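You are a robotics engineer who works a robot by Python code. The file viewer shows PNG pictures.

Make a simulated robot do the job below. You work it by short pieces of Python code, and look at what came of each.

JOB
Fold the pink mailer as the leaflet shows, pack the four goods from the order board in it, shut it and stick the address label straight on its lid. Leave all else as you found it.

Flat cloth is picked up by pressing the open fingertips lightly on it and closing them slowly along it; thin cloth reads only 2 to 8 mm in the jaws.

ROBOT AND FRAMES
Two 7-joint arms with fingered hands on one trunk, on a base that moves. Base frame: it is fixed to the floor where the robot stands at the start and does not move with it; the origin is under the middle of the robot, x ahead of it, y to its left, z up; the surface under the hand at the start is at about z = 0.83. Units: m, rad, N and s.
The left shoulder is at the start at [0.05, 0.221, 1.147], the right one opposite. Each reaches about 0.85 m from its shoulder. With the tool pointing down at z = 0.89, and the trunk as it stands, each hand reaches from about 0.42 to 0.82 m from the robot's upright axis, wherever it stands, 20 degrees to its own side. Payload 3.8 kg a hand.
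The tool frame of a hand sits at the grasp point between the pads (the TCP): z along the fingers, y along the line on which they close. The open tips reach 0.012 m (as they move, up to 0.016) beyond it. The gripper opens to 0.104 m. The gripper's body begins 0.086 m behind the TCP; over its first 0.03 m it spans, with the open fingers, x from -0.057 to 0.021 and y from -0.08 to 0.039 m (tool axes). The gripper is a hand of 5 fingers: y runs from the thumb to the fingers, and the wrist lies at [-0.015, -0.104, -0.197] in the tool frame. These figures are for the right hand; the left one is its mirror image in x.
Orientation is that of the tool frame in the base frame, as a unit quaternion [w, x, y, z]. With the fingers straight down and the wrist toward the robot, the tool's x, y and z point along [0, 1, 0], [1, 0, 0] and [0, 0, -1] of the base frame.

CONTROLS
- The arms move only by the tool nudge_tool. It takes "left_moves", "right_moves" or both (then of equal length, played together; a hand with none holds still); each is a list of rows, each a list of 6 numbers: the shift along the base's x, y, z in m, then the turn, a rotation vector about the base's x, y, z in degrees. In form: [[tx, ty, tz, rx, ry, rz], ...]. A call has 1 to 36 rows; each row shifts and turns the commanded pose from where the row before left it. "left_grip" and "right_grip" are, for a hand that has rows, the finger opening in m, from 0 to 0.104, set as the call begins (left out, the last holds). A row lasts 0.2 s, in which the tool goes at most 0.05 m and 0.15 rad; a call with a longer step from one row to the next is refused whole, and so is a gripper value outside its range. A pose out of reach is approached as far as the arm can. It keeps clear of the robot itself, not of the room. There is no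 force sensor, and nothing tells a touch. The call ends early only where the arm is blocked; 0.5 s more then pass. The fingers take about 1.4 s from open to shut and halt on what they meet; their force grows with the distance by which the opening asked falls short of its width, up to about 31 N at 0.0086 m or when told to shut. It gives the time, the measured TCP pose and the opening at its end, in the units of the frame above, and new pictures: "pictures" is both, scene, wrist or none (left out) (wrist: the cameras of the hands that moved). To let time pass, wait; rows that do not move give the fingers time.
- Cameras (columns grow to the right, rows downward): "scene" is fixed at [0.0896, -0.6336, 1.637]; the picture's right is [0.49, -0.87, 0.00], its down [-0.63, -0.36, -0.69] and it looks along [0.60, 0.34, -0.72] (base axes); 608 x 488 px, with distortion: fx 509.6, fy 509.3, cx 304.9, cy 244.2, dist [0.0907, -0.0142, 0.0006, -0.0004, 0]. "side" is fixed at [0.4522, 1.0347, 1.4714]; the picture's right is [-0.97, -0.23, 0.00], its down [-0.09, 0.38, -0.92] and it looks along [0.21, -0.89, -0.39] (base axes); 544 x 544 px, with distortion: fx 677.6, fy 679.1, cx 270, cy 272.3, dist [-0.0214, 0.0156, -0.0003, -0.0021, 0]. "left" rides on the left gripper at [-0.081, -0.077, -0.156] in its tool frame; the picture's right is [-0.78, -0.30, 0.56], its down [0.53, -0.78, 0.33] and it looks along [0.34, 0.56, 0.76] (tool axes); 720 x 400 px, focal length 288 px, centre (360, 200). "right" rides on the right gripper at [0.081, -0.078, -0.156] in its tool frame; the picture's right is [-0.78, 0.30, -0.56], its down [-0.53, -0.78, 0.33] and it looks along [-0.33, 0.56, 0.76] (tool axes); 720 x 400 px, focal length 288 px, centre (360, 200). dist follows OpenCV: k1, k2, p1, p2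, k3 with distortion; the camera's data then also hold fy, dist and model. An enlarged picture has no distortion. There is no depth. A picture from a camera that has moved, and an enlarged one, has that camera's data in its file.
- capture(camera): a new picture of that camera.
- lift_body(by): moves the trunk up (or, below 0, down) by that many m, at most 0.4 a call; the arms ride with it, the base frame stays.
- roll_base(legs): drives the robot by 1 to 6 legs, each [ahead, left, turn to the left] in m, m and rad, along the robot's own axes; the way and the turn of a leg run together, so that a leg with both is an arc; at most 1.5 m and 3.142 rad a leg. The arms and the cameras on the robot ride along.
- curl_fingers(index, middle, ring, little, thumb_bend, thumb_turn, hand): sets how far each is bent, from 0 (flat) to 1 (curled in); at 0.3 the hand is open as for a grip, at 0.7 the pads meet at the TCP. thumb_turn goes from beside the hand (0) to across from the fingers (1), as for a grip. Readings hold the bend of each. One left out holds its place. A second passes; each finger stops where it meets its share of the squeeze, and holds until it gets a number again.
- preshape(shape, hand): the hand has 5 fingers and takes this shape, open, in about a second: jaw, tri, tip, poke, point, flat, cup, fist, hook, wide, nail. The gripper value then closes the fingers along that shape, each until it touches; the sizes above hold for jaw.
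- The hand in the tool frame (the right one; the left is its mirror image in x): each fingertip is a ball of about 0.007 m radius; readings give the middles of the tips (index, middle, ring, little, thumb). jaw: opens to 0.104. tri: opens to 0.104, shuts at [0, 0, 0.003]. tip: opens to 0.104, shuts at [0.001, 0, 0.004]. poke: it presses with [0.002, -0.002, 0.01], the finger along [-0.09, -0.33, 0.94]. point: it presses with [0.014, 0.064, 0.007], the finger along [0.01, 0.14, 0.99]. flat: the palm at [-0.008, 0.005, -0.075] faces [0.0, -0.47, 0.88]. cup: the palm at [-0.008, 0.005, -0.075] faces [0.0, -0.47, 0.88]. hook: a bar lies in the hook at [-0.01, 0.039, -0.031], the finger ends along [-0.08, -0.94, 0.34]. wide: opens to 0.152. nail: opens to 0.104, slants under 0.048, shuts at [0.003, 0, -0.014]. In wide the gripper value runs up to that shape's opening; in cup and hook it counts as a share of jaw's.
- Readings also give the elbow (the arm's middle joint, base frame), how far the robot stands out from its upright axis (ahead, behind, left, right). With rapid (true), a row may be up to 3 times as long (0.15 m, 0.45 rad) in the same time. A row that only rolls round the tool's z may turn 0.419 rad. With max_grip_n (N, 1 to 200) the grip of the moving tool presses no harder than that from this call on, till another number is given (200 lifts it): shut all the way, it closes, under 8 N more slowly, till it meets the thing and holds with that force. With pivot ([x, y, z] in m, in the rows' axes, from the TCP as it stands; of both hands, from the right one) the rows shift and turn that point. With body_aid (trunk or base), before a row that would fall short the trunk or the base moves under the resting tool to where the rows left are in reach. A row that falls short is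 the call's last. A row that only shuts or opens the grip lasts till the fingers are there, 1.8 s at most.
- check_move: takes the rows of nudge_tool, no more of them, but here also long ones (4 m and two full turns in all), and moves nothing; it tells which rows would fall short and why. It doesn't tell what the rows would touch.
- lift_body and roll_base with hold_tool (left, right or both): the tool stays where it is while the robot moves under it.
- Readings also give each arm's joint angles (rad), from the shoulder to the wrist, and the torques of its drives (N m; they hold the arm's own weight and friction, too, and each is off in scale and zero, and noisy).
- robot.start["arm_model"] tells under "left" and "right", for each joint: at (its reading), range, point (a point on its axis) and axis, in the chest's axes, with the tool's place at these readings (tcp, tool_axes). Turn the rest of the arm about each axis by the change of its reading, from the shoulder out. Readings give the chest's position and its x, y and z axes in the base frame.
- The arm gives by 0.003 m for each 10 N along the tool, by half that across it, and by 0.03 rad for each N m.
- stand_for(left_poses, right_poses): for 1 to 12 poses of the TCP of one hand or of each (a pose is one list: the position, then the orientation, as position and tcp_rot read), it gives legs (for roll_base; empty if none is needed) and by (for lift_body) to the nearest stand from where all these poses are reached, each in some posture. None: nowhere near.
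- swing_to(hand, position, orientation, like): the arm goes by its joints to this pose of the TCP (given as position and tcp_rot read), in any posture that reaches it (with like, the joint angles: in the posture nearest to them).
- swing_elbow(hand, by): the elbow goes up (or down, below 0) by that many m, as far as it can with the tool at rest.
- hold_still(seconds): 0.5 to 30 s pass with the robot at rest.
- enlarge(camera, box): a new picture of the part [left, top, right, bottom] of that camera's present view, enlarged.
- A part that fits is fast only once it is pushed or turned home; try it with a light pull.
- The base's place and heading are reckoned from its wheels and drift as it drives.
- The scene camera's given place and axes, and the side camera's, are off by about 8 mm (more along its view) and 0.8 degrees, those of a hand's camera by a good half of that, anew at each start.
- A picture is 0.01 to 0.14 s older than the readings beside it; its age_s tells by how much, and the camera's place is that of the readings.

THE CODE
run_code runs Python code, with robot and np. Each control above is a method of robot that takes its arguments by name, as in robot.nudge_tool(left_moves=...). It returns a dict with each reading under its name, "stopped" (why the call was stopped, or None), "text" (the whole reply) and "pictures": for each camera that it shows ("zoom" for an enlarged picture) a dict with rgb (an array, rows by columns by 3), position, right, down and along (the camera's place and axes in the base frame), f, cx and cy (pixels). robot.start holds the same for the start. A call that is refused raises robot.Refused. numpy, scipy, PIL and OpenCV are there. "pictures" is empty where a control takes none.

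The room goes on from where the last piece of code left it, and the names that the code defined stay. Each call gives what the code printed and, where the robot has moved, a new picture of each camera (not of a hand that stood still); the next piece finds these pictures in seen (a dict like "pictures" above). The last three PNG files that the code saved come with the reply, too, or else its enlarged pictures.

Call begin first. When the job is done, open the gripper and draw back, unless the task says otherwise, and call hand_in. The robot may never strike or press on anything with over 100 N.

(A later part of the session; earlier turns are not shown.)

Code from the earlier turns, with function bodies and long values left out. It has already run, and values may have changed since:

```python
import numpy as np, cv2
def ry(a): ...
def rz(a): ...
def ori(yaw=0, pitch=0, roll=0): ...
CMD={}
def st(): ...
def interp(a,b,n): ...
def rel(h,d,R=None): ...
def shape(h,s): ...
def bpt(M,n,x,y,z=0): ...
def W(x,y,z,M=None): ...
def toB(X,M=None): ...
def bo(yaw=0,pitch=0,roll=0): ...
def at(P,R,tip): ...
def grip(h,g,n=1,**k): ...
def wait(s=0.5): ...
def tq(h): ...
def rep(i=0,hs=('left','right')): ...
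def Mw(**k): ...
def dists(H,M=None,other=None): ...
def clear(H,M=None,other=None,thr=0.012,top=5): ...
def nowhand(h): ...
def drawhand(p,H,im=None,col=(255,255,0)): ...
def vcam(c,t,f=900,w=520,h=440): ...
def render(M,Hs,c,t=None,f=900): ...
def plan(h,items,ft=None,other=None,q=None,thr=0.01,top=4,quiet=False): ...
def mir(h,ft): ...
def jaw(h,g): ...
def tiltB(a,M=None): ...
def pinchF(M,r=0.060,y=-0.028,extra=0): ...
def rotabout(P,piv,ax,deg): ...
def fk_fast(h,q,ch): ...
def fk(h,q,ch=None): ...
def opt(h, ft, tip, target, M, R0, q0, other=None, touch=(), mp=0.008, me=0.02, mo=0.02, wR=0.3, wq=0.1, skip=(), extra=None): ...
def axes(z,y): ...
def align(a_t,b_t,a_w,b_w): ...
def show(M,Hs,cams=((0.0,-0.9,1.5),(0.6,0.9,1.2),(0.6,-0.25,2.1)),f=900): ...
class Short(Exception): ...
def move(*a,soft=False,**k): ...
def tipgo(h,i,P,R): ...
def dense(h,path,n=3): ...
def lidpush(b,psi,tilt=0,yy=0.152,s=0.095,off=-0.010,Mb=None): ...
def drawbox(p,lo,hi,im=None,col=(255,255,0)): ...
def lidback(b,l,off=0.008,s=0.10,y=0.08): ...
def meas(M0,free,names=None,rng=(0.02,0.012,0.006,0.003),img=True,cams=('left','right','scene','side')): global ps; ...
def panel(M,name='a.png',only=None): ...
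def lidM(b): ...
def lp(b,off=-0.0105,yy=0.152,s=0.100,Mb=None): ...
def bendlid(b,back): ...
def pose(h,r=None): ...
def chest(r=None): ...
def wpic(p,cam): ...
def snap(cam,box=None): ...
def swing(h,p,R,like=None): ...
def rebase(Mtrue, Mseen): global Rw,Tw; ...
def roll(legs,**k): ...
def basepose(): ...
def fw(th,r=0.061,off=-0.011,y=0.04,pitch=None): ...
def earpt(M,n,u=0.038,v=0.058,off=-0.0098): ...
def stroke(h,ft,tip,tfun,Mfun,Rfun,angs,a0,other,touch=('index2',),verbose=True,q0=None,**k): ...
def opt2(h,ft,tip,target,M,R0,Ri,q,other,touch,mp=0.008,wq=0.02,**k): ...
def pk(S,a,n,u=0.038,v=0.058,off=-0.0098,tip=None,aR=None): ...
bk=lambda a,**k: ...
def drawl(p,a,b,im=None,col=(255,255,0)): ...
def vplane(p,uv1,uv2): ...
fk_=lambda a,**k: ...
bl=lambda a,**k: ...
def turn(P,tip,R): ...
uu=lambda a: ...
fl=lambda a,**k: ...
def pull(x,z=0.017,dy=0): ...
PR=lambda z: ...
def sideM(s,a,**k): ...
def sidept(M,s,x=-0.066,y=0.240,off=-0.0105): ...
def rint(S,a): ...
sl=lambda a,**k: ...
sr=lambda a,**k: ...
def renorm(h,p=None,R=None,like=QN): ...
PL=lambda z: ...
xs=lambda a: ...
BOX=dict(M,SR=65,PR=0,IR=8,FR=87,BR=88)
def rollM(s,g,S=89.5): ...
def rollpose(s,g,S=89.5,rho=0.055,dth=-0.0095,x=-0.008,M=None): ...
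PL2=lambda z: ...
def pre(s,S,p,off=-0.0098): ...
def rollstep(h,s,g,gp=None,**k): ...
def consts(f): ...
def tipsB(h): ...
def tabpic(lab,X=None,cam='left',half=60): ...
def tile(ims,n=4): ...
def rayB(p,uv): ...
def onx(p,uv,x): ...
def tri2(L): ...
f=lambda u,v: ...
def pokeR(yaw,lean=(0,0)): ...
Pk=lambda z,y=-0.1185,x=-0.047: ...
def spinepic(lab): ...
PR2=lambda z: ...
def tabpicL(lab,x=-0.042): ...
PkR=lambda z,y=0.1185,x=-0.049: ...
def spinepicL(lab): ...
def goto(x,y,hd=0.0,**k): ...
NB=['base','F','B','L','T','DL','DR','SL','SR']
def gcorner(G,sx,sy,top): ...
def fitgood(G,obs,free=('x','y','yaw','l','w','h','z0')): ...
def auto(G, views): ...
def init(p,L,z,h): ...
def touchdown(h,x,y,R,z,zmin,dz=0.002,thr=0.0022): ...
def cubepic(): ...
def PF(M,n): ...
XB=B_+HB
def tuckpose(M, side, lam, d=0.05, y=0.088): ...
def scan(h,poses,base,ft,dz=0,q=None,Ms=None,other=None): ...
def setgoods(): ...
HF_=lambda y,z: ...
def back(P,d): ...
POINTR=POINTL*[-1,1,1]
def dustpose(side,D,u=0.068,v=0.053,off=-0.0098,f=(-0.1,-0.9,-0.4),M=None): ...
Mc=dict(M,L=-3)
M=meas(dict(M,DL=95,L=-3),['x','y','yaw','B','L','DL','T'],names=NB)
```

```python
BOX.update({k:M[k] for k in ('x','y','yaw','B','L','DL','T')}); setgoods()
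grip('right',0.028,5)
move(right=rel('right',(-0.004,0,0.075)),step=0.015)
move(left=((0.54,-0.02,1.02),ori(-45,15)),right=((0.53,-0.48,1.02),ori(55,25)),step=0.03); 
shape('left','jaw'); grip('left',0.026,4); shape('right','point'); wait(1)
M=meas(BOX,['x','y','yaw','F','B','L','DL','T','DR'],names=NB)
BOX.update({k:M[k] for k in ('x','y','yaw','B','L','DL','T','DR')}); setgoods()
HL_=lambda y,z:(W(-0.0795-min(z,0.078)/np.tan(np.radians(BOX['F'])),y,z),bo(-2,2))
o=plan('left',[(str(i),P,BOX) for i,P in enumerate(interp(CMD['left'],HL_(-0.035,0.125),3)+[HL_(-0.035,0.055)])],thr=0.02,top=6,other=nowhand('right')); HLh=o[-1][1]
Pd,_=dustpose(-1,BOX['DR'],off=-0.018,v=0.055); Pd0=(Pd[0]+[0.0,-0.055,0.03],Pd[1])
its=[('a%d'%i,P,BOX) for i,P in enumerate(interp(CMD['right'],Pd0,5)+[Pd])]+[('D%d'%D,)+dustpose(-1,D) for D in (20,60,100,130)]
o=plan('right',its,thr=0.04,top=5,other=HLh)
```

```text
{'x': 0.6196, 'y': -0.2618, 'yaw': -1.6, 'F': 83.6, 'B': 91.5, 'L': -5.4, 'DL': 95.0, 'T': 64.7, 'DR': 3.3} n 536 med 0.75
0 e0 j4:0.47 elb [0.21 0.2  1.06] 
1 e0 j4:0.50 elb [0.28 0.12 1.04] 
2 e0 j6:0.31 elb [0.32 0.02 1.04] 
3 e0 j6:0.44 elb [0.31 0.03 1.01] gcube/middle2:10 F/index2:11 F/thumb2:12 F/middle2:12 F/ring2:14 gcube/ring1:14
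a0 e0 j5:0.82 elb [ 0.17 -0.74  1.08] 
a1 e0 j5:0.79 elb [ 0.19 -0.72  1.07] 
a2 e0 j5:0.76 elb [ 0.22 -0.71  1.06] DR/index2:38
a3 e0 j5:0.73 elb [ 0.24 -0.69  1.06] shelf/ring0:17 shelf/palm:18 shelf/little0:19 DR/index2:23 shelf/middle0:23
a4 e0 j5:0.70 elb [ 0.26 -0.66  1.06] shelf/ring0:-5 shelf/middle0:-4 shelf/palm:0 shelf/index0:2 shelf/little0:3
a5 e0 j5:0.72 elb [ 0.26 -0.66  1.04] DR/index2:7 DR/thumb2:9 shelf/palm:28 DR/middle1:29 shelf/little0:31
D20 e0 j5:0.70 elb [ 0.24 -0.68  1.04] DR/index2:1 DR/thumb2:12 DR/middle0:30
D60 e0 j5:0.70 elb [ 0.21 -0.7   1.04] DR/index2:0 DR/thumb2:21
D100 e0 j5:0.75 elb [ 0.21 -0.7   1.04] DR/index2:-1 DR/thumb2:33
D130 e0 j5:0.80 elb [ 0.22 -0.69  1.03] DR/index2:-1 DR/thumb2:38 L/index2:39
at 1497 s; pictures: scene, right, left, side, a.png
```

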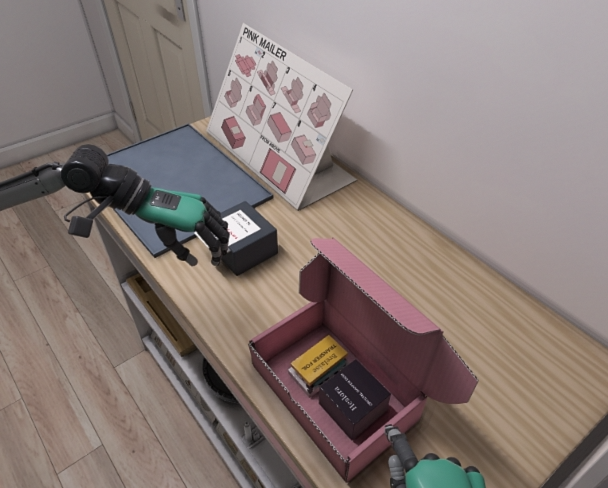

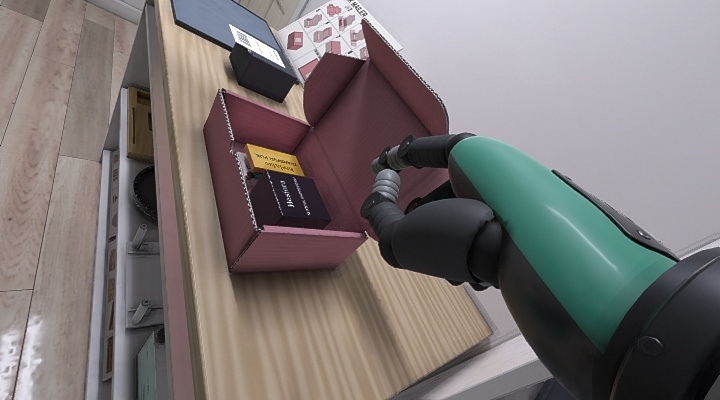

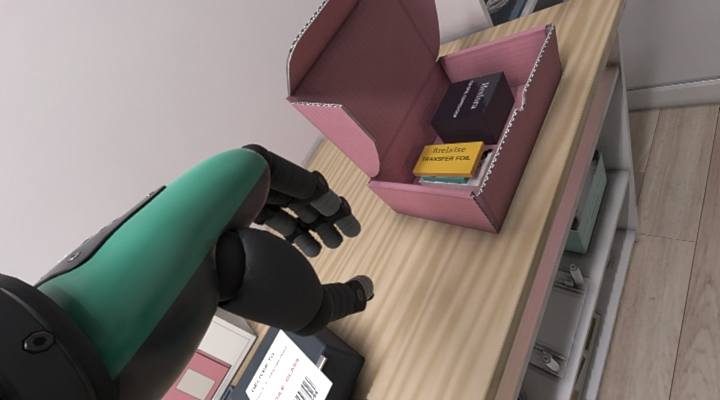

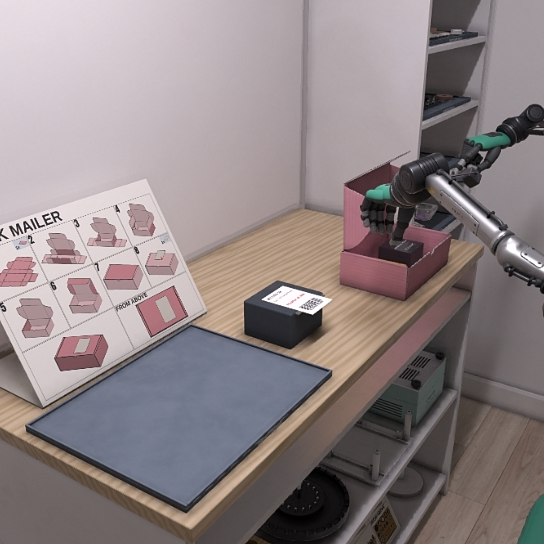

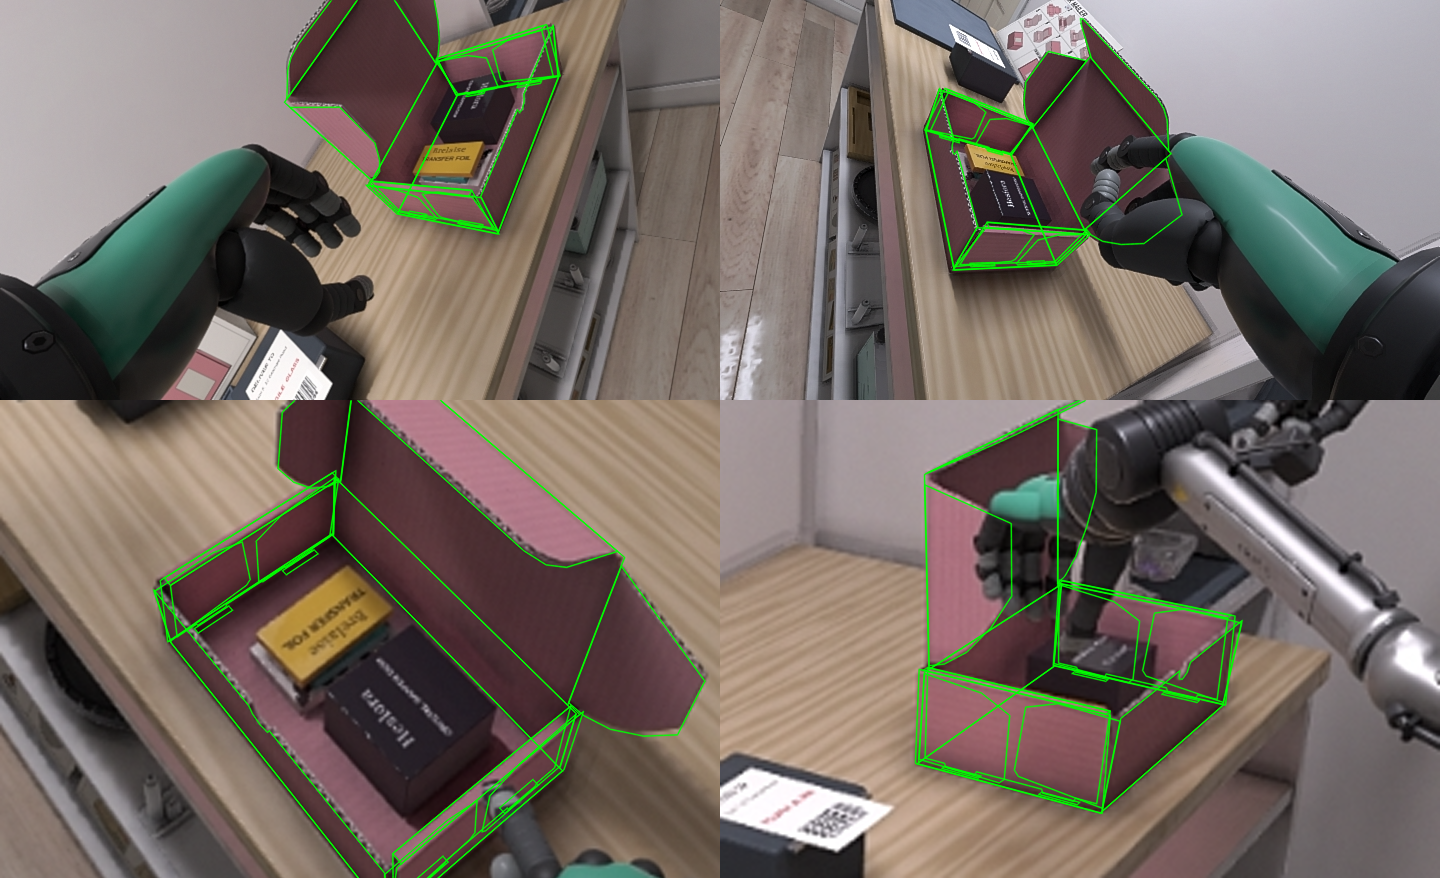

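```python
move(left=HL_(-0.035,0.125),step=0.03)
move(left=HL_(-0.035,0.055),step=0.015)
grip('left',0.0,6); print(tipsB('left'))
move(left=rel('left',(-0.008,0.03,0)),step=0.004); wait(0.5)
M=meas(dict(BOX,x=BOX['x']-0.008,y=BOX['y']+0.032,yaw=0),['x','y','yaw','B','L','DL','T','DR'],names=NB)
BOX.update({k:M[k] for k in ('x','y','yaw','B','L','DL','T','DR')}); setgoods()
Pd,_=dustpose(-1,BOX['DR'],off=-0.018,v=0.055); Pd0=(Pd[0]+[0.0,-0.035,0.012],Pd[1]); Pd1=(Pd[0]+[-0.07,-0.05,0.03],Pd[1])
its=[('a%d'%i,P,BOX) for i,P in enumerate(interp(CMD['right'],Pd1,3)+interp(Pd1,Pd0,4)+[Pd])]
o=plan('right',its,thr=0.04,top=5,other=nowhand('left'))
```

```text
[[-78.8, -39.7, 51.0], [-78.9, -24.3, 51.8], [-79.1, -7.4, 55.4], [-80.3, 8.3, 68.6], [-91.4, -35.4, 52.3]]
{'x': 0.6092, 'y': -0.2306, 'yaw': 0.2, 'B': 89.6, 'L': -1.6, 'DL': 96.3, 'T': 63.7, 'DR': 1.3} n 404 med 0.77
a0 e0 j5:0.79 elb [ 0.17 -0.74  1.08] 
a1 e0 j5:0.71 elb [ 0.19 -0.73  1.06] 
a2 e0 j5:0.61 elb [ 0.2  -0.72  1.05] 
a3 e0 j5:0.64 elb [ 0.21 -0.7   1.05] DR/index2:39
a4 e0 j5:0.66 elb [ 0.23 -0.69  1.05] DR/index2:25
a5 e0 j5:0.68 elb [ 0.25 -0.68  1.05] DR/index2:16 shelf/palm:35 shelf/little0:35
a6 e0 j5:0.69 elb [ 0.26 -0.66  1.05] DR/index2:19 shelf/palm:27 shelf/little0:30
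a7 e0 j5:0.72 elb [ 0.27 -0.65  1.04] DR/index2:7 DR/thumb2:9 DR/middle1:28
at 1506 s; pictures: scene, left, side, a.png
```

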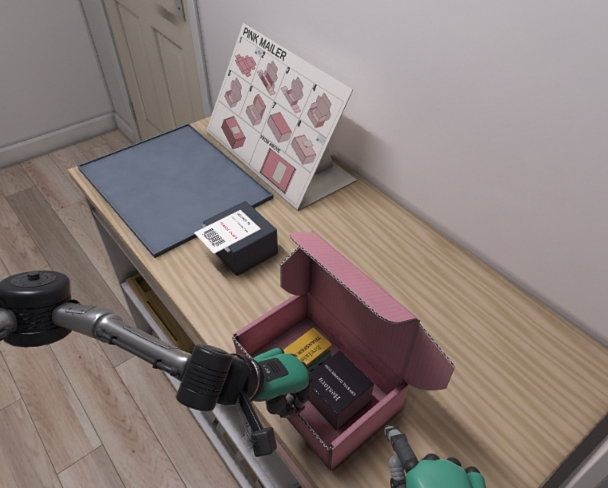

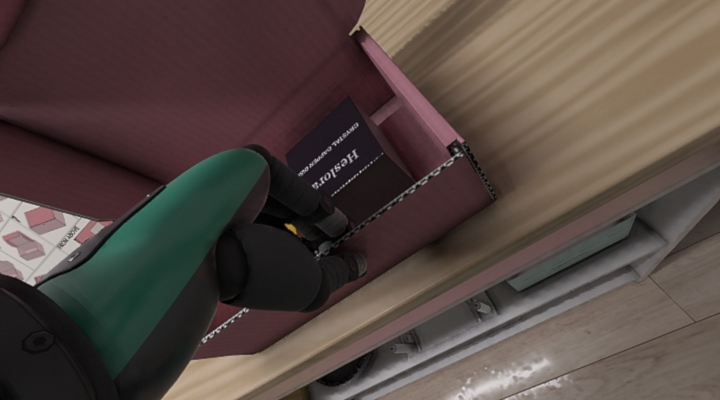

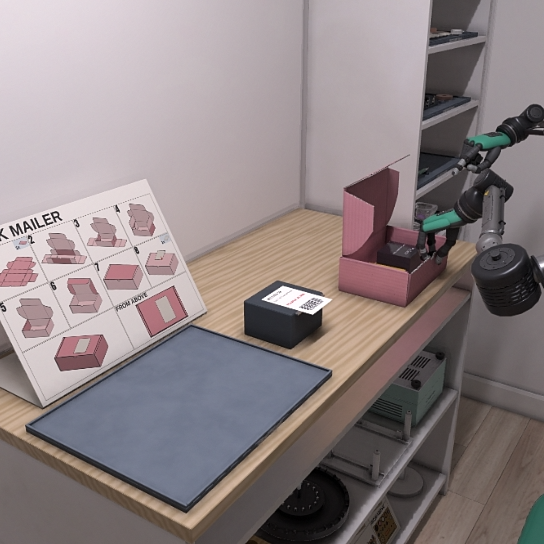

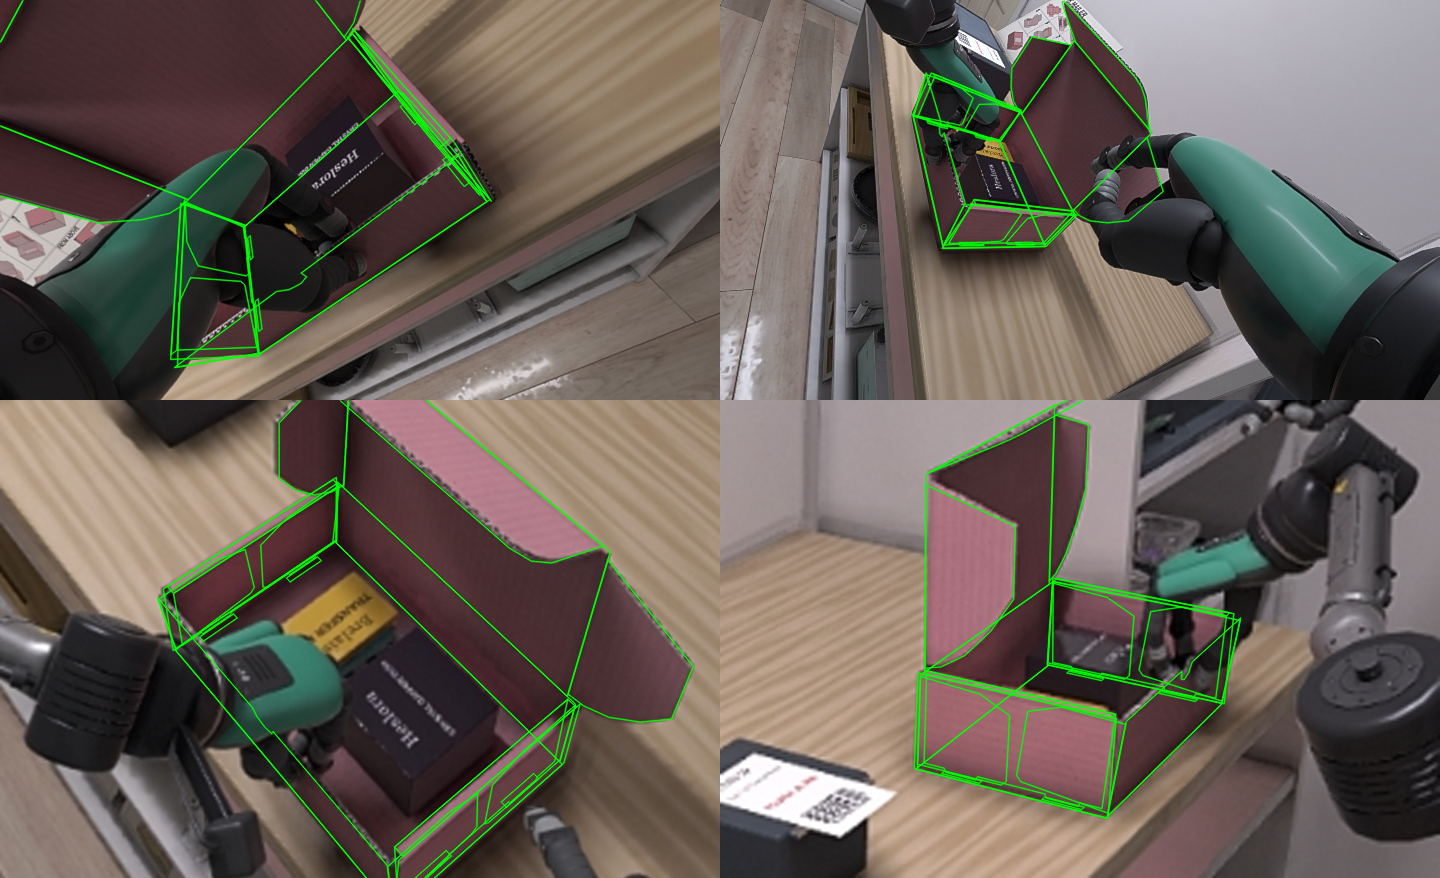

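```python
move(right=[Pd1,Pd0,Pd],step=0.015); wait(0.5); print(tipsB('right')[0],toB(bpt(BOX,'DR',XB+0.068,-0.1148-0.055,-0.018)))
t0={h:tq(h) for h in ('left','right')}
move(right=[dustpose(-1,D,u=0.072)[0] for D in (5,15,25,35,45)],step=0.006); rep(0,('right',))
M=meas(dict(BOX,DR=22,L=6),['x','y','yaw','B','L','DR'],names=NB,img=False)
move(right=[dustpose(-1,D,u=0.072)[0] for D in (55,65,75)],step=0.006); rep(0,('right',))
M=meas(dict(M,DR=56,L=5),['x','y','yaw','B','L','DR'],names=NB)
```

```text
[100.2, -171.0, 142.7] [ 0.0981 -0.1702  0.1449]
right err [ 2.5 -1.4  0.7] tip [  54.2 -161.3  149.9] F [-2.8 -0.3  0.4]
{'x': 0.6091, 'y': -0.2304, 'yaw': 0.4, 'B': 92.8, 'L': 5.5, 'DR': 19.4} n 358 med 0.8
right err [ 3.5  0.6 -0.6] tip [  33.5 -137.7  149.7] F [-3.2 -1.2  1.3]
{'x': 0.6063, 'y': -0.2243, 'yaw': 2.5, 'B': 94.0, 'L': 3.8, 'DR': 55.1} n 343 med 0.96
at 1515 s; pictures: scene, right, side, a.png
```

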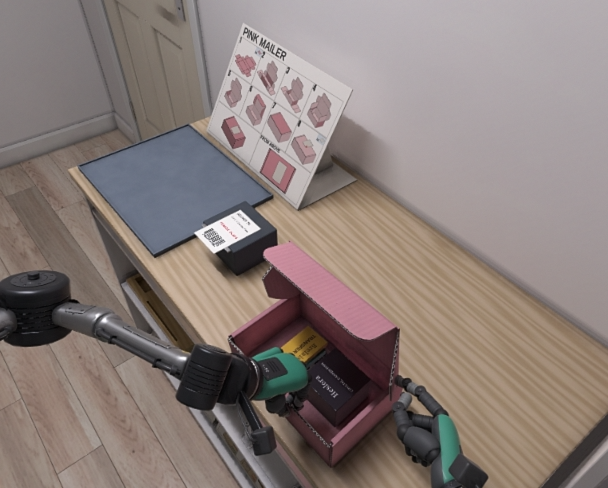

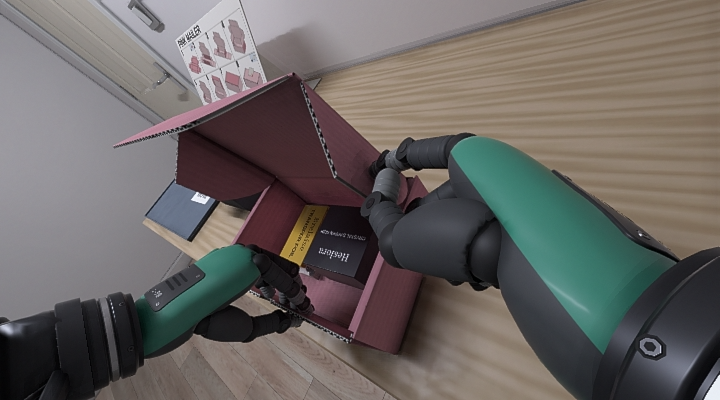

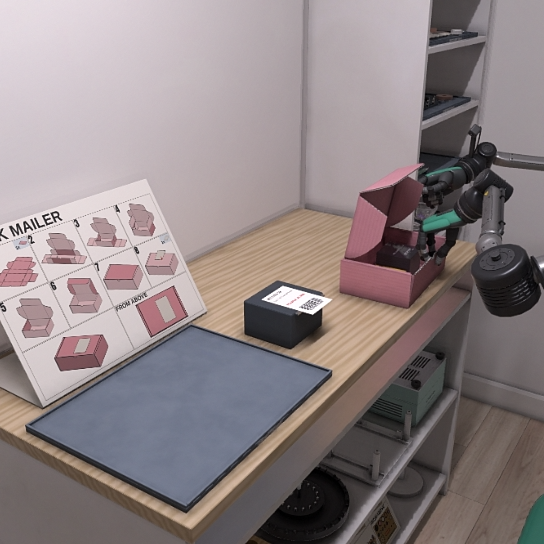

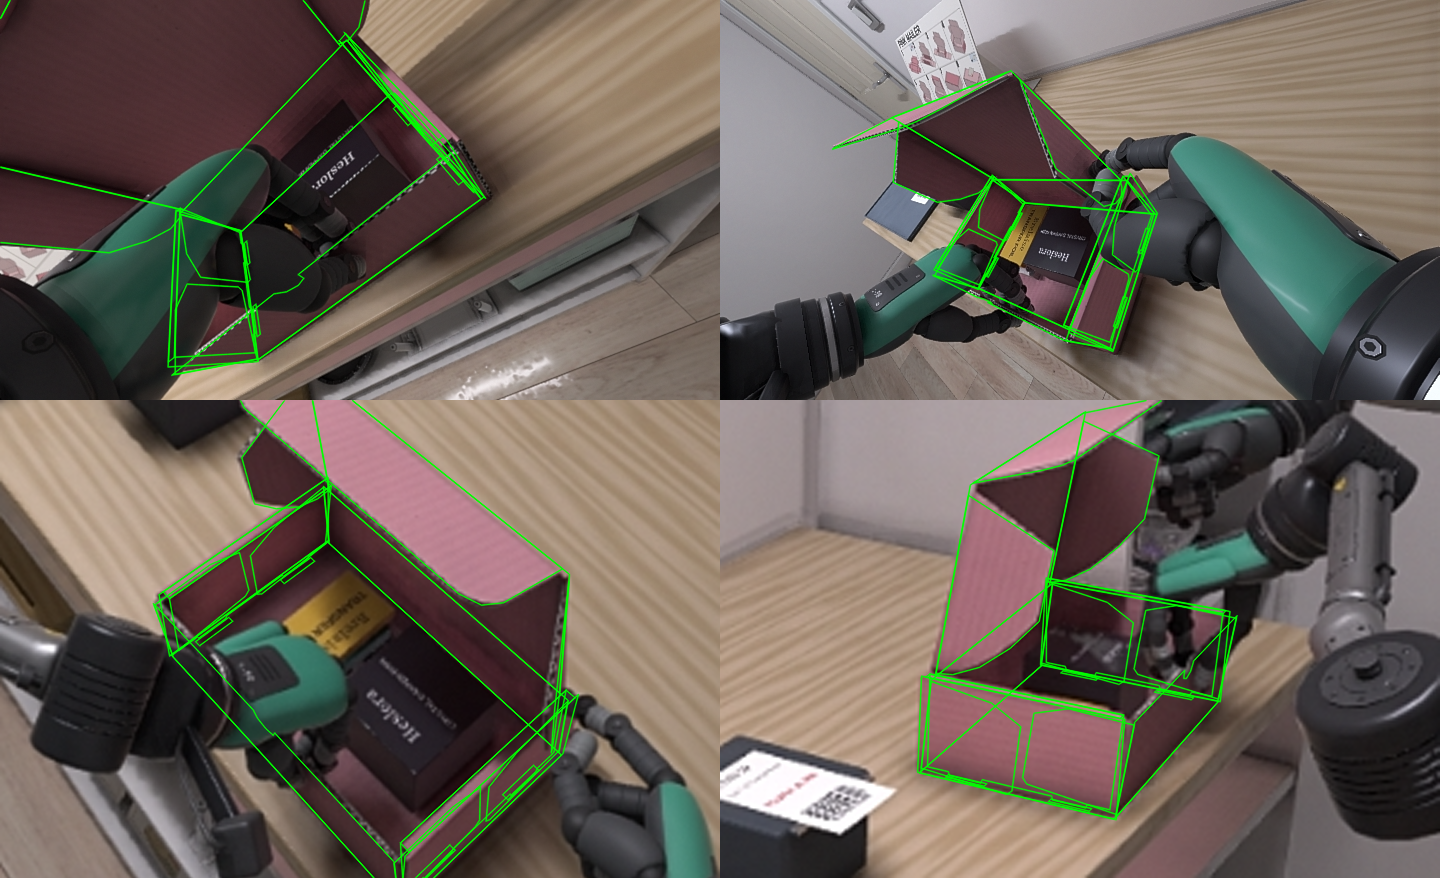

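```python
for D,dB,v in ((75,-1,0.056),(95,-1,0.056),(110,-2,0.053),(124,-2,0.053)):
    Mc=dict(M); Mc['L']=M['L']+dB
    move(right=[dustpose(-1,d,u=0.079,v=v,M=Mc)[0] for d in (D-8,D)],step=0.005); rep(0,('right',))
    M=meas(dict(M,DR=D-4),['x','y','yaw','B','L','DR'],names=NB,img=(D==124))
    if abs(M['yaw'])>7: break
```

```text
right err [ 1.3 -0.5  0.6] tip [  16.5 -132.5  150.6] F [-1.9 -1.1  0. ]
{'x': 0.6067, 'y': -0.2246, 'yaw': 2.4, 'B': 92.6, 'L': 6.4, 'DR': 72.3} n 296 med 0.95
right err [-0.2  0.1  0.4] tip [   7.  -113.7  146.9] F [-0.1 -1.  -0.4]
{'x': 0.6067, 'y': -0.2242, 'yaw': 2.4, 'B': 92.7, 'L': -0.1, 'DR': 97.4} n 299 med 0.85
right err [ 1.9 -1.1 -1.7] tip [  25.1 -100.   153. ] F [1.7 0.2 0.1]
{'x': 0.6066, 'y': -0.2249, 'yaw': 3.0, 'B': 90.2, 'L': -2.9, 'DR': 109.4} n 326 med 0.65
right err [ 0.9 -0.2 -0.6] tip [ 38.  -86.4 159.1] F [2.5 0.9 0.2]
{'x': 0.6065, 'y': -0.225, 'yaw': 2.9, 'B': 90.2, 'L': -7.8, 'DR': 127.1} n 322 med 0.63
at 1521 s; pictures: scene, right, side, a.png
```

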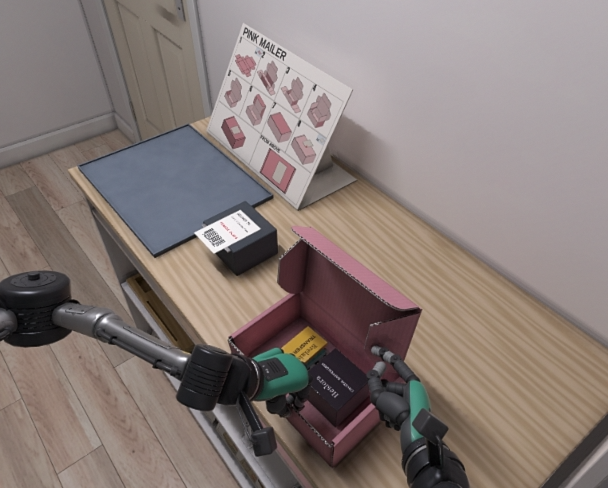

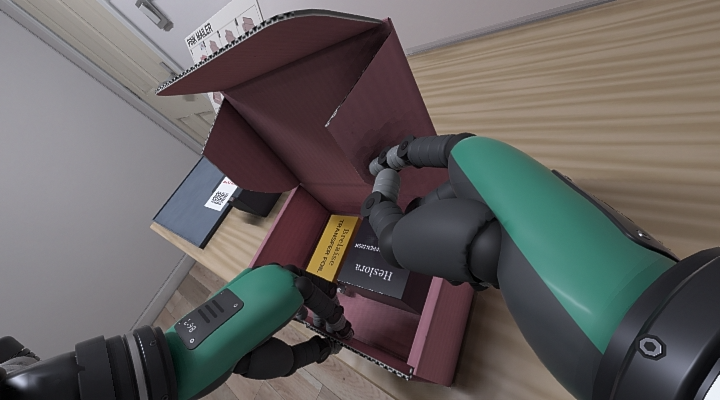

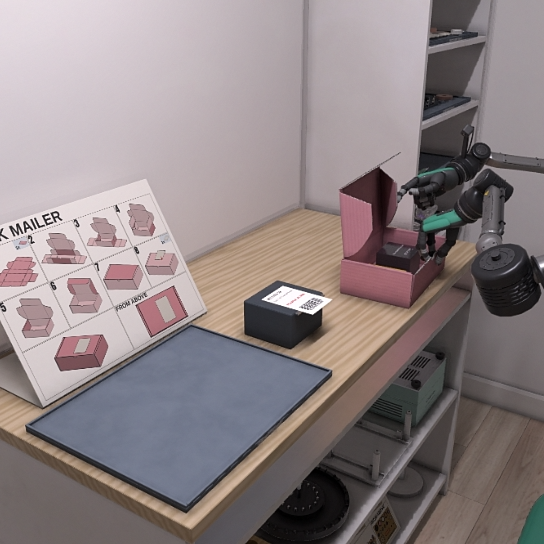

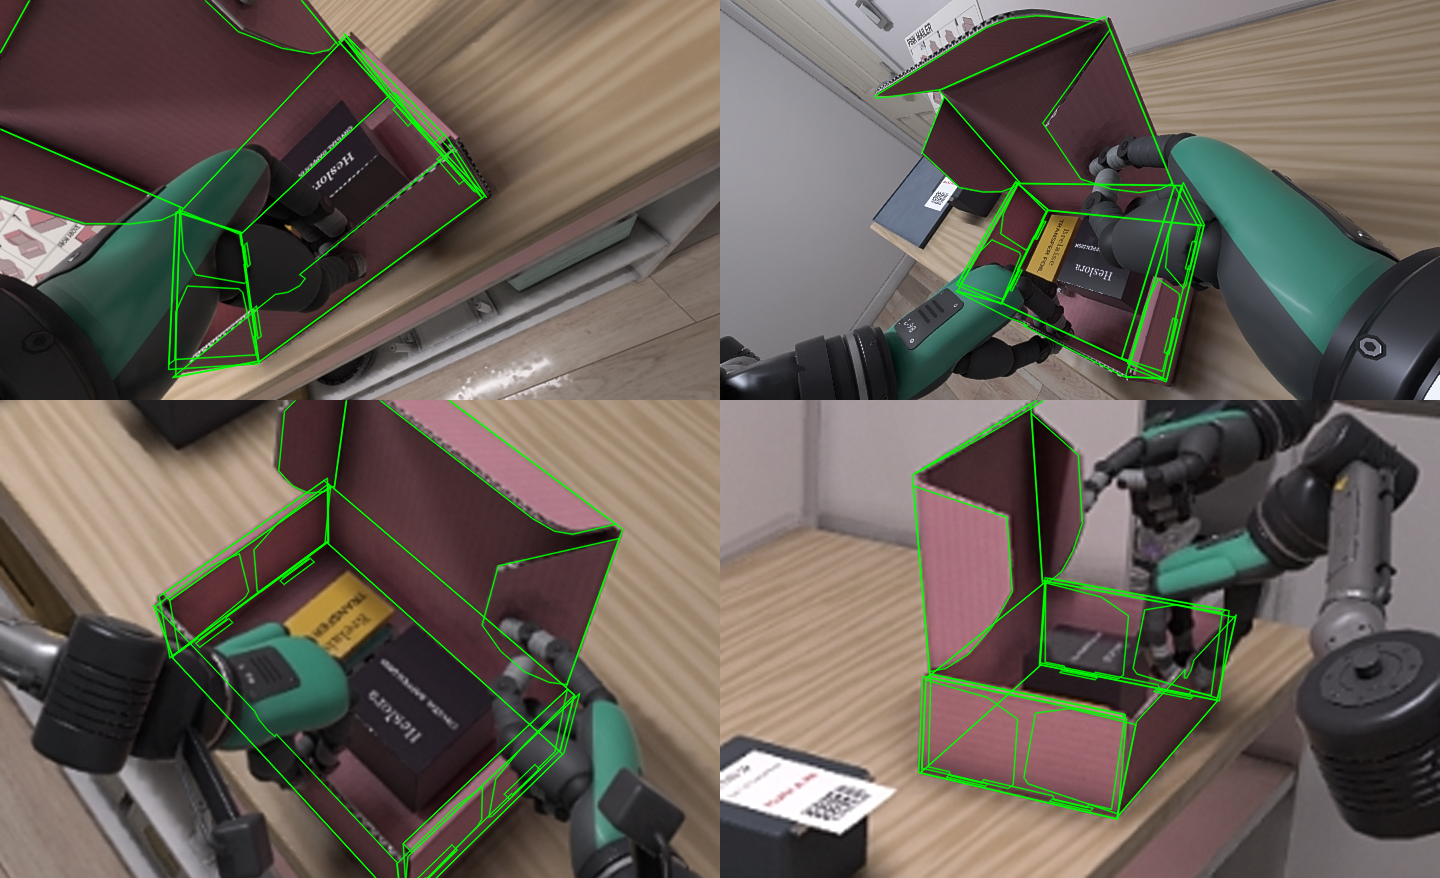

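```python
Mc=dict(M,L=-3)
move(right=[dustpose(-1,d,u=0.08,v=0.053,M=Mc)[0] for d in (110,95,80)],step=0.005)
move(right=rel('right',(-0.005,-0.03,0.01)),step=0.01); wait(3)
M=meas(dict(M,DR=96,L=-3),['x','y','yaw','B','L','DR','DL','T'],names=NB)
BOX.update({k:M[k] for k in ('x','y','yaw','B','L','DL','T','DR')}); setgoods()
```

```text
{'x': 0.6068, 'y': -0.2274, 'yaw': 2.9, 'B': 88.6, 'L': 0.1, 'DR': 87.2, 'DL': 95.1, 'T': 61.0} n 345 med 0.82
at 1528 s; pictures: scene, right, side, a.png
```

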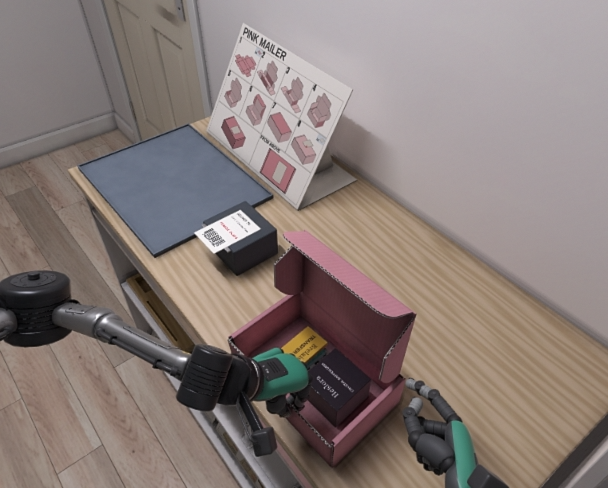

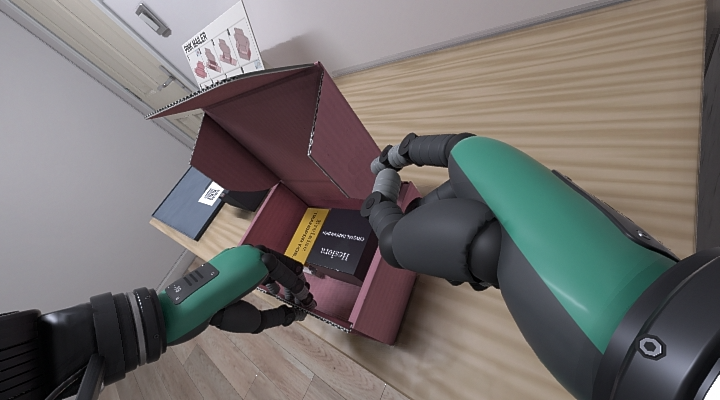

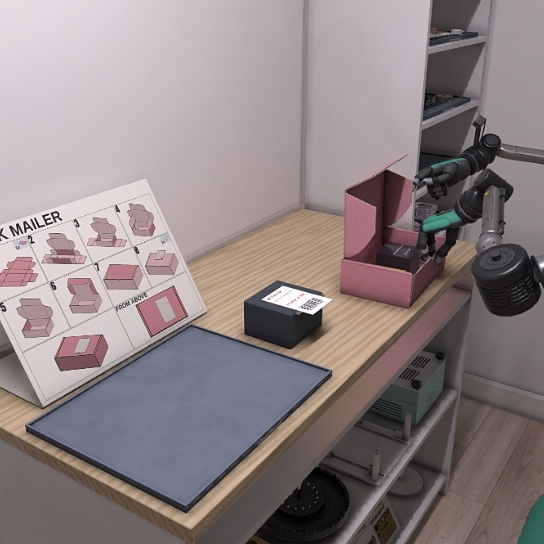

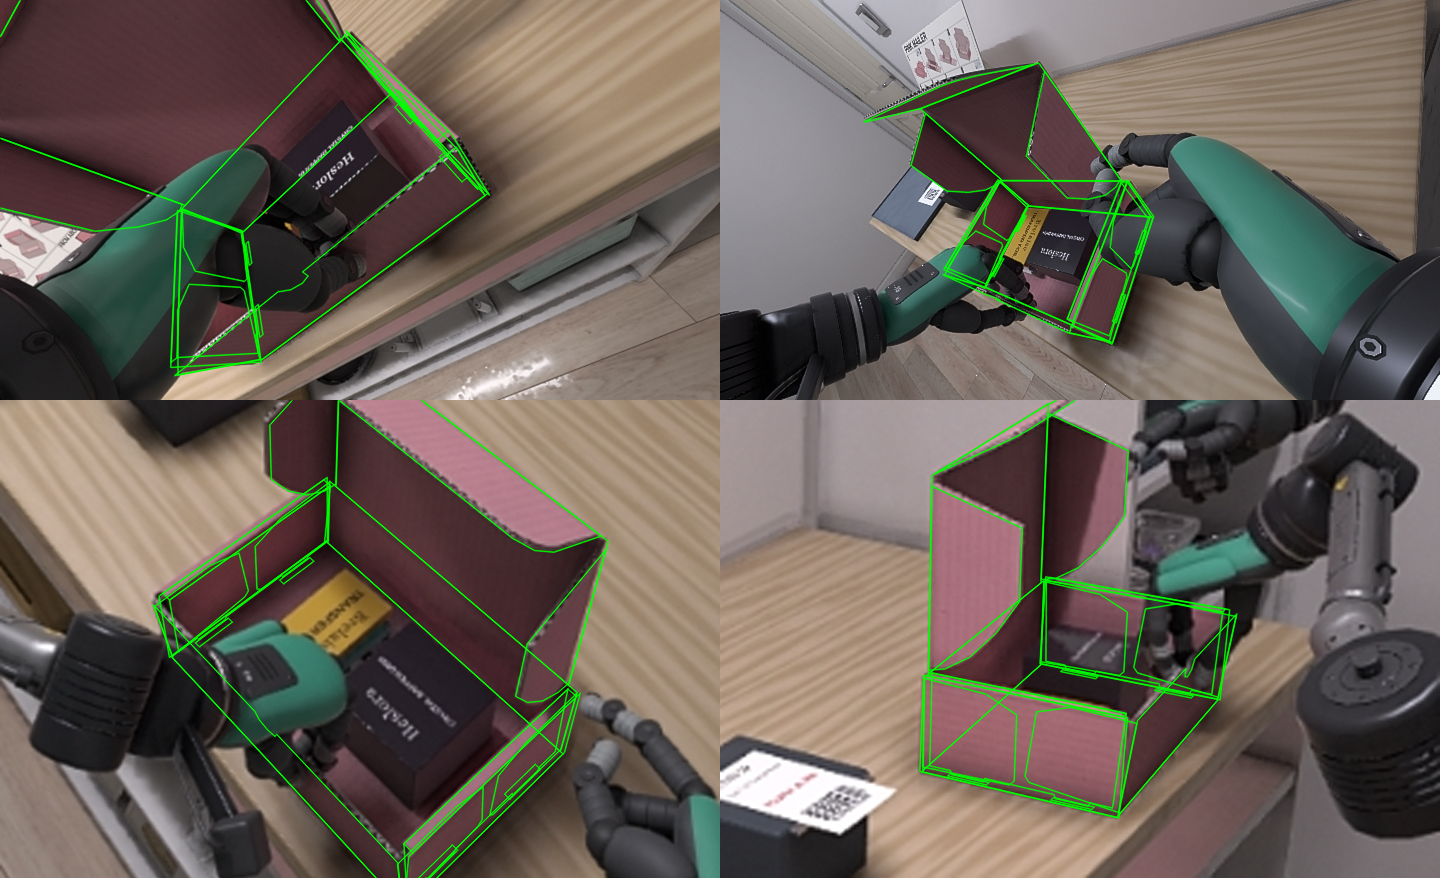

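```python
Mc=dict(M,L=-1)
move(right=[dustpose(-1,d,u=0.08,v=0.053,M=dict(M,L=l))[0] for d,l in ((80,0),(95,0),(110,-3),(123,-7))],step=0.005)
Mp=meas(dict(M,DR=124,L=-8),['x','y','yaw','B','L','DR'],names=NB,img=False)
wait(3.5)
move(right=[dustpose(-1,d,u=0.08,v=0.053,M=dict(M,L=-3))[0] for d in (110,95,80)],step=0.005)
move(right=rel('right',(-0.005,-0.03,0.01)),step=0.01); wait(5)
M=meas(dict(M,DR=92,L=-1),['x','y','yaw','B','L','DR','DL','T'],names=NB)
BOX.update({k:M[k] for k in ('x','y','yaw','B','L','DL','T','DR')}); setgoods()
```

```text
{'x': 0.6057, 'y': -0.2243, 'yaw': 2.9, 'B': 88.6, 'L': -2.8, 'DR': 129.9} n 300 med 0.53
{'x': 0.6059, 'y': -0.227, 'yaw': 3.0, 'B': 88.9, 'L': -1.8, 'DR': 100.6, 'DL': 94.8, 'T': 62.3} n 345 med 0.71
at 1544 s; pictures: scene, right, side, a.png
```

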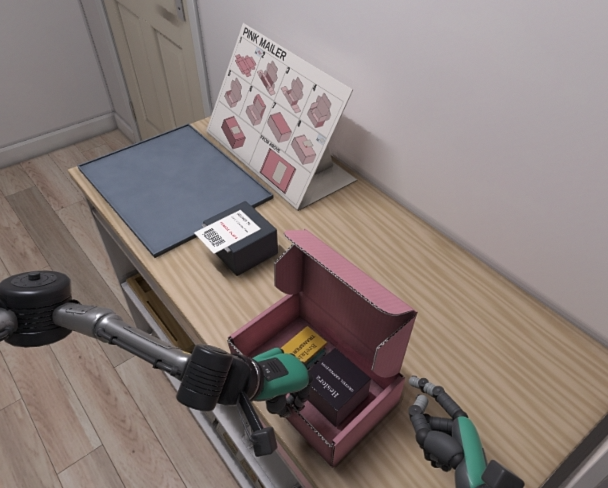

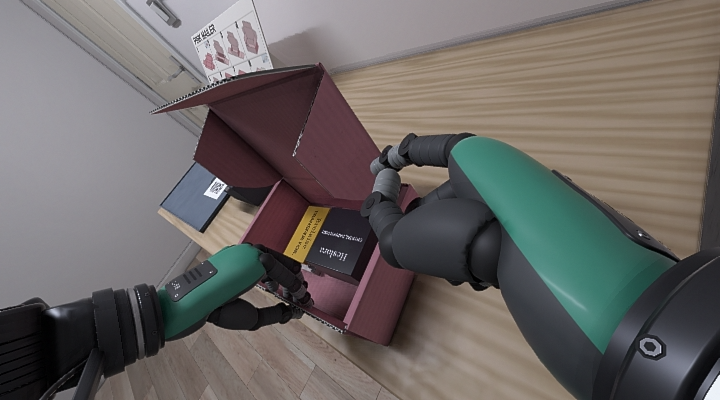

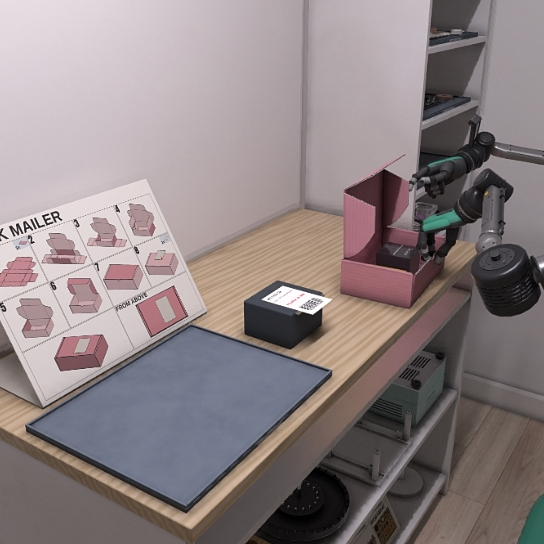

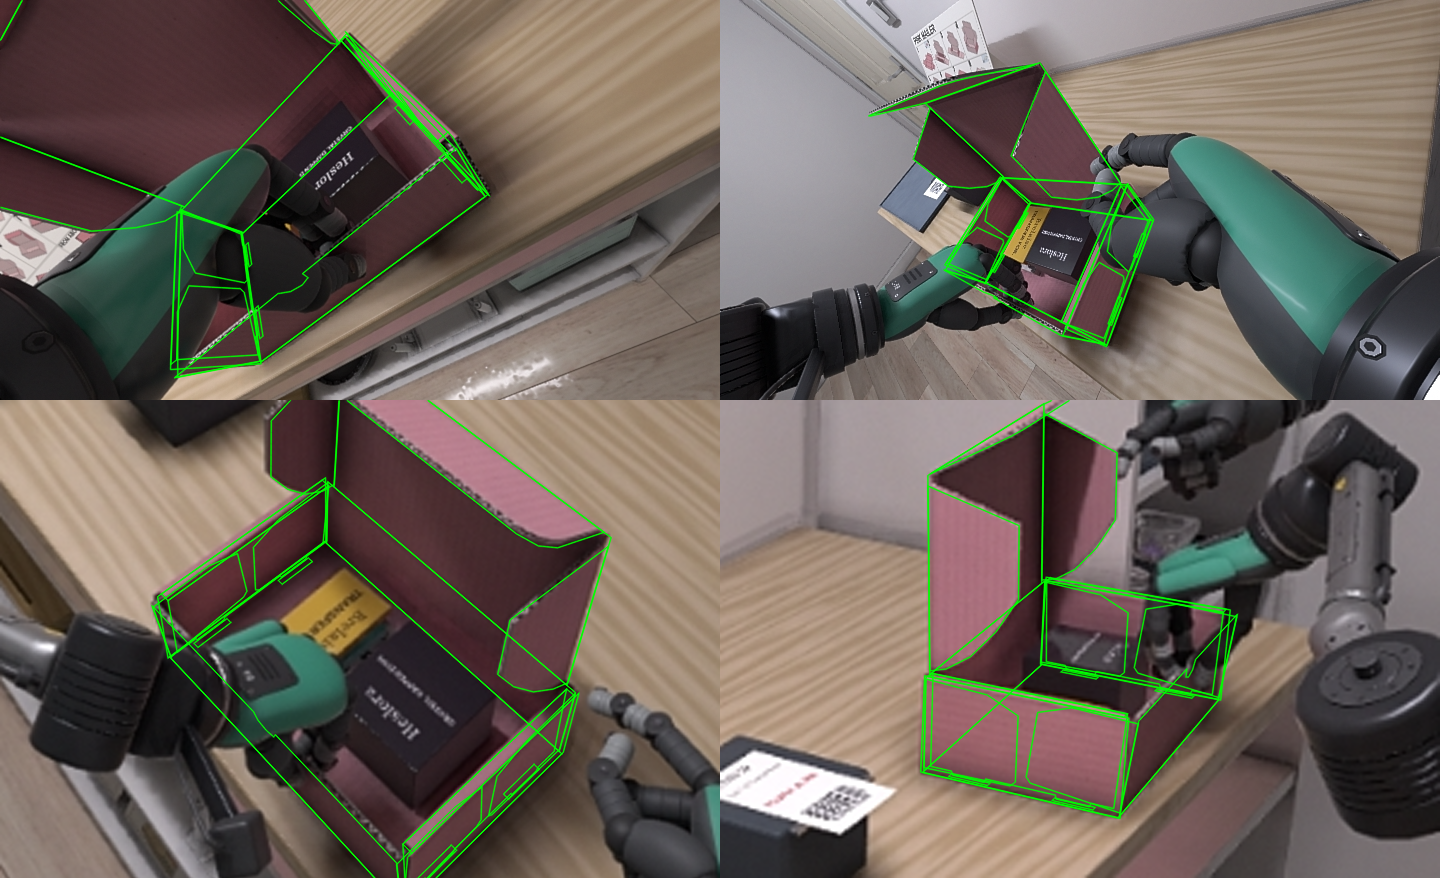

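```python
BOX.update(x=0.6062,y=-0.2262,yaw=2.9,B=89,L=-1.5,F=84,SL=87,SR=87,IL=94,IR=94)
def lidM(th,M=None,**k):
    Q=dict(M or BOX); Q['L']=th+90-Q['B']; Q.update(k); return Q
def lidpose(th,u=0.128,y=-0.102,off=-0.0098,M=None,k=0.45):
    Mq=lidM(th,M); fd=np.array([0.01,0.14,0.99]); R=rz(BOX['yaw'])@ry(-k*th)@align(fd,(0,1,0),np.array((-0.15,0.9,-0.4)),(1,0,0))
    return at(bpt(Mq,'L',XB+u,y,off),R,POINTR[0]),Mq
JC=jaw('left',0.0)
def brace(dx=0,y=-0.085,z=0.025): return at(W(-0.0785-0.0013-0.0026-0.007+dx,y,z),bo(-8,55),JC[0]*0.5+JC[1]*0.5)
Pu=(W(-0.088,-0.035,0.125),CMD['left'][1])
its=[('u',Pu,BOX)]+[('a%d'%i,P,BOX) for i,P in enumerate(interp(Pu,brace(-0.06,z=0.08),4))]+[('b',brace(-0.02),BOX),('b',brace(),BOX)]
o=plan('left',its,ft=JC,thr=0.025,top=5,other=nowhand('right')); HLh=o[-1][1]; print(o[-1][0].round(2))
P0=lidpose(-2.5,off=-0.018)[0]; P1=(P0[0]+[0,-0.04,0.012],P0[1])
its=[('a%d'%i,P,BOX) for i,P in enumerate(interp(CMD['right'],P1,3)+[P0])]+[('th%d'%t,)+lidpose(t) for t in (0,15,30,45,60,70)]
o=plan('right',its,thr=0.03,top=5,other=HLh)
print([clear(HLh,lidM(t),None,0.04,2) for t in (45,55,65)]); print(dists(HLh,lidM(60))['T'].min(),dists(HLh,lidM(70))['T'].min())
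```

```text
u e0 j6:0.32 elb [0.31 0.05 1.04] 
a0 e0 j6:0.36 elb [0.3  0.06 1.02] 
a1 e0 j4:0.36 elb [0.3  0.06 1.01] 
a2 e0 j6:0.35 elb [0.29 0.05 0.99] 
a3 e0 j6:0.29 elb [0.29 0.04 0.98] 
b e0 j6:0.42 elb [0.28 0.03 0.97] table/thumb2:10 F/middle2:17 F/ring2:17 F/index2:20 table/middle2:20
b e0 j6:0.47 elb [0.28 0.03 0.98] F/middle2:-3 F/ring2:-2 F/index2:-0 F/little2:3 table/thumb2:5
[ 1.11  0.33 -1.79  1.8  -0.72 -1.53  1.81]
a0 e0 j5:0.72 elb [ 0.25 -0.68  1.05] 
a1 e0 j5:0.74 elb [ 0.27 -0.65  1.06] DR/index2:27 L/index2:28
a2 e0 j5:0.75 elb [ 0.3  -0.63  1.08] DR/index2:22 L/index2:23
a3 e0 j5:0.78 elb [ 0.3  -0.61  1.07] L/index2:7 DR/thumb2:8 DR/index2:8 L/thumb2:10 T/thumb2:15
th0 e0 j5:0.78 elb [ 0.29 -0.63  1.06] L/index2:-1 DR/index2:1 DR/thumb2:9 L/thumb2:14 T/index2:16
th15 e0 j5:0.78 elb [ 0.26 -0.66  1.05] L/index2:-0 DR/index2:2 DR/thumb2:9 T/thumb2:12 L/thumb2:12
th30 e0 j5:0.76 elb [ 0.23 -0.69  1.03] L/index2:-0 DR/index2:3 T/thumb2:9 DR/thumb2:9 L/thumb2:11
th45 e0 j5:0.72 elb [ 0.2  -0.7   1.02] L/index2:-0 DR/index2:3 T/thumb2:8 DR/thumb2:9 L/thumb2:9
th60 e0 j5:0.67 elb [ 0.17 -0.7   0.99] L/index2:-0 DR/index2:3 L/thumb2:8 DR/thumb2:9 T/thumb2:10
th70 e0 j5:0.63 elb [ 0.16 -0.7   0.98] L/index2:-0 DR/index2:4 L/thumb2:8 DR/thumb2:10 T/thumb2:11
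['F/middle2:-3 F/ring2:-2', 'F/middle2:-3 F/ring2:-2', 'F/middle2:-3 F/ring2:-2']
0.01989942603683942 -0.008223580168041362
at 1544 s; pictures: none, as the robot has not moved
```

```python
grip('left',0.028,5)
move(left=rel('left',(-0.004,0,0.07)),step=0.015)
move(left=brace(-0.06,z=0.08),step=0.025,lg=0.0)
M=meas(BOX,['x','y','yaw','B','L'],names=NB,img=False); BOX.update({k:M[k] for k in ('x','y','yaw','B','L')})
P0=lidpose(BOX['B']+BOX['L']-90,off=-0.018)[0]; P1=(P0[0]+[0,-0.04,0.012],P0[1])
move(left=[brace(-0.02),brace(-0.003)],right=[P1,P0],step=0.012); wait(0.5)
print(tipsB('left')); print(tipsB('right')[0]); st()
M=meas(BOX,['x','y','yaw','F','B','L'],names=NB)
```

```text
{'x': 0.6061, 'y': -0.2268, 'yaw': 3.1, 'B': 88.9, 'L': -1.8} n 426 med 0.79
[[-95.3, -92.8, 21.4], [-95.4, -79.0, 19.4], [-94.5, -59.3, 23.2], [-101.4, -43.6, 31.3], [-101.4, -86.3, 20.3]]
[106.5, -101.1, 205.1]
left p [ 0.5104 -0.3186  0.8529] err [-0.6 -0.  -1.7] [ 0.1 -0.5  0.2] gap 0.0002 q [1.087, 0.328, -1.791, 1.792, -0.742, -1.541, 1.801] elb [0.28 0.03 0.97]
right p [ 0.6595 -0.3463  1.0342] err [2.2 2.1 0.9] [-0.1  0.3 -0.4] gap 0.0957 q [1.365, 0.552, -0.939, 0.942, 2.082, -1.124, 0.283] elb [ 0.31 -0.61  1.07]
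t 1553.2 chest [ 0.015 -0.259  1.152] base [-0.0852, -0.2475, -0.35]
{'x': 0.6047, 'y': -0.2263, 'yaw': 2.7, 'F': 88.6, 'B': 89.1, 'L': -2.8} n 437 med 0.9
at 1553 s; pictures: scene, right, left, side, a.png
```

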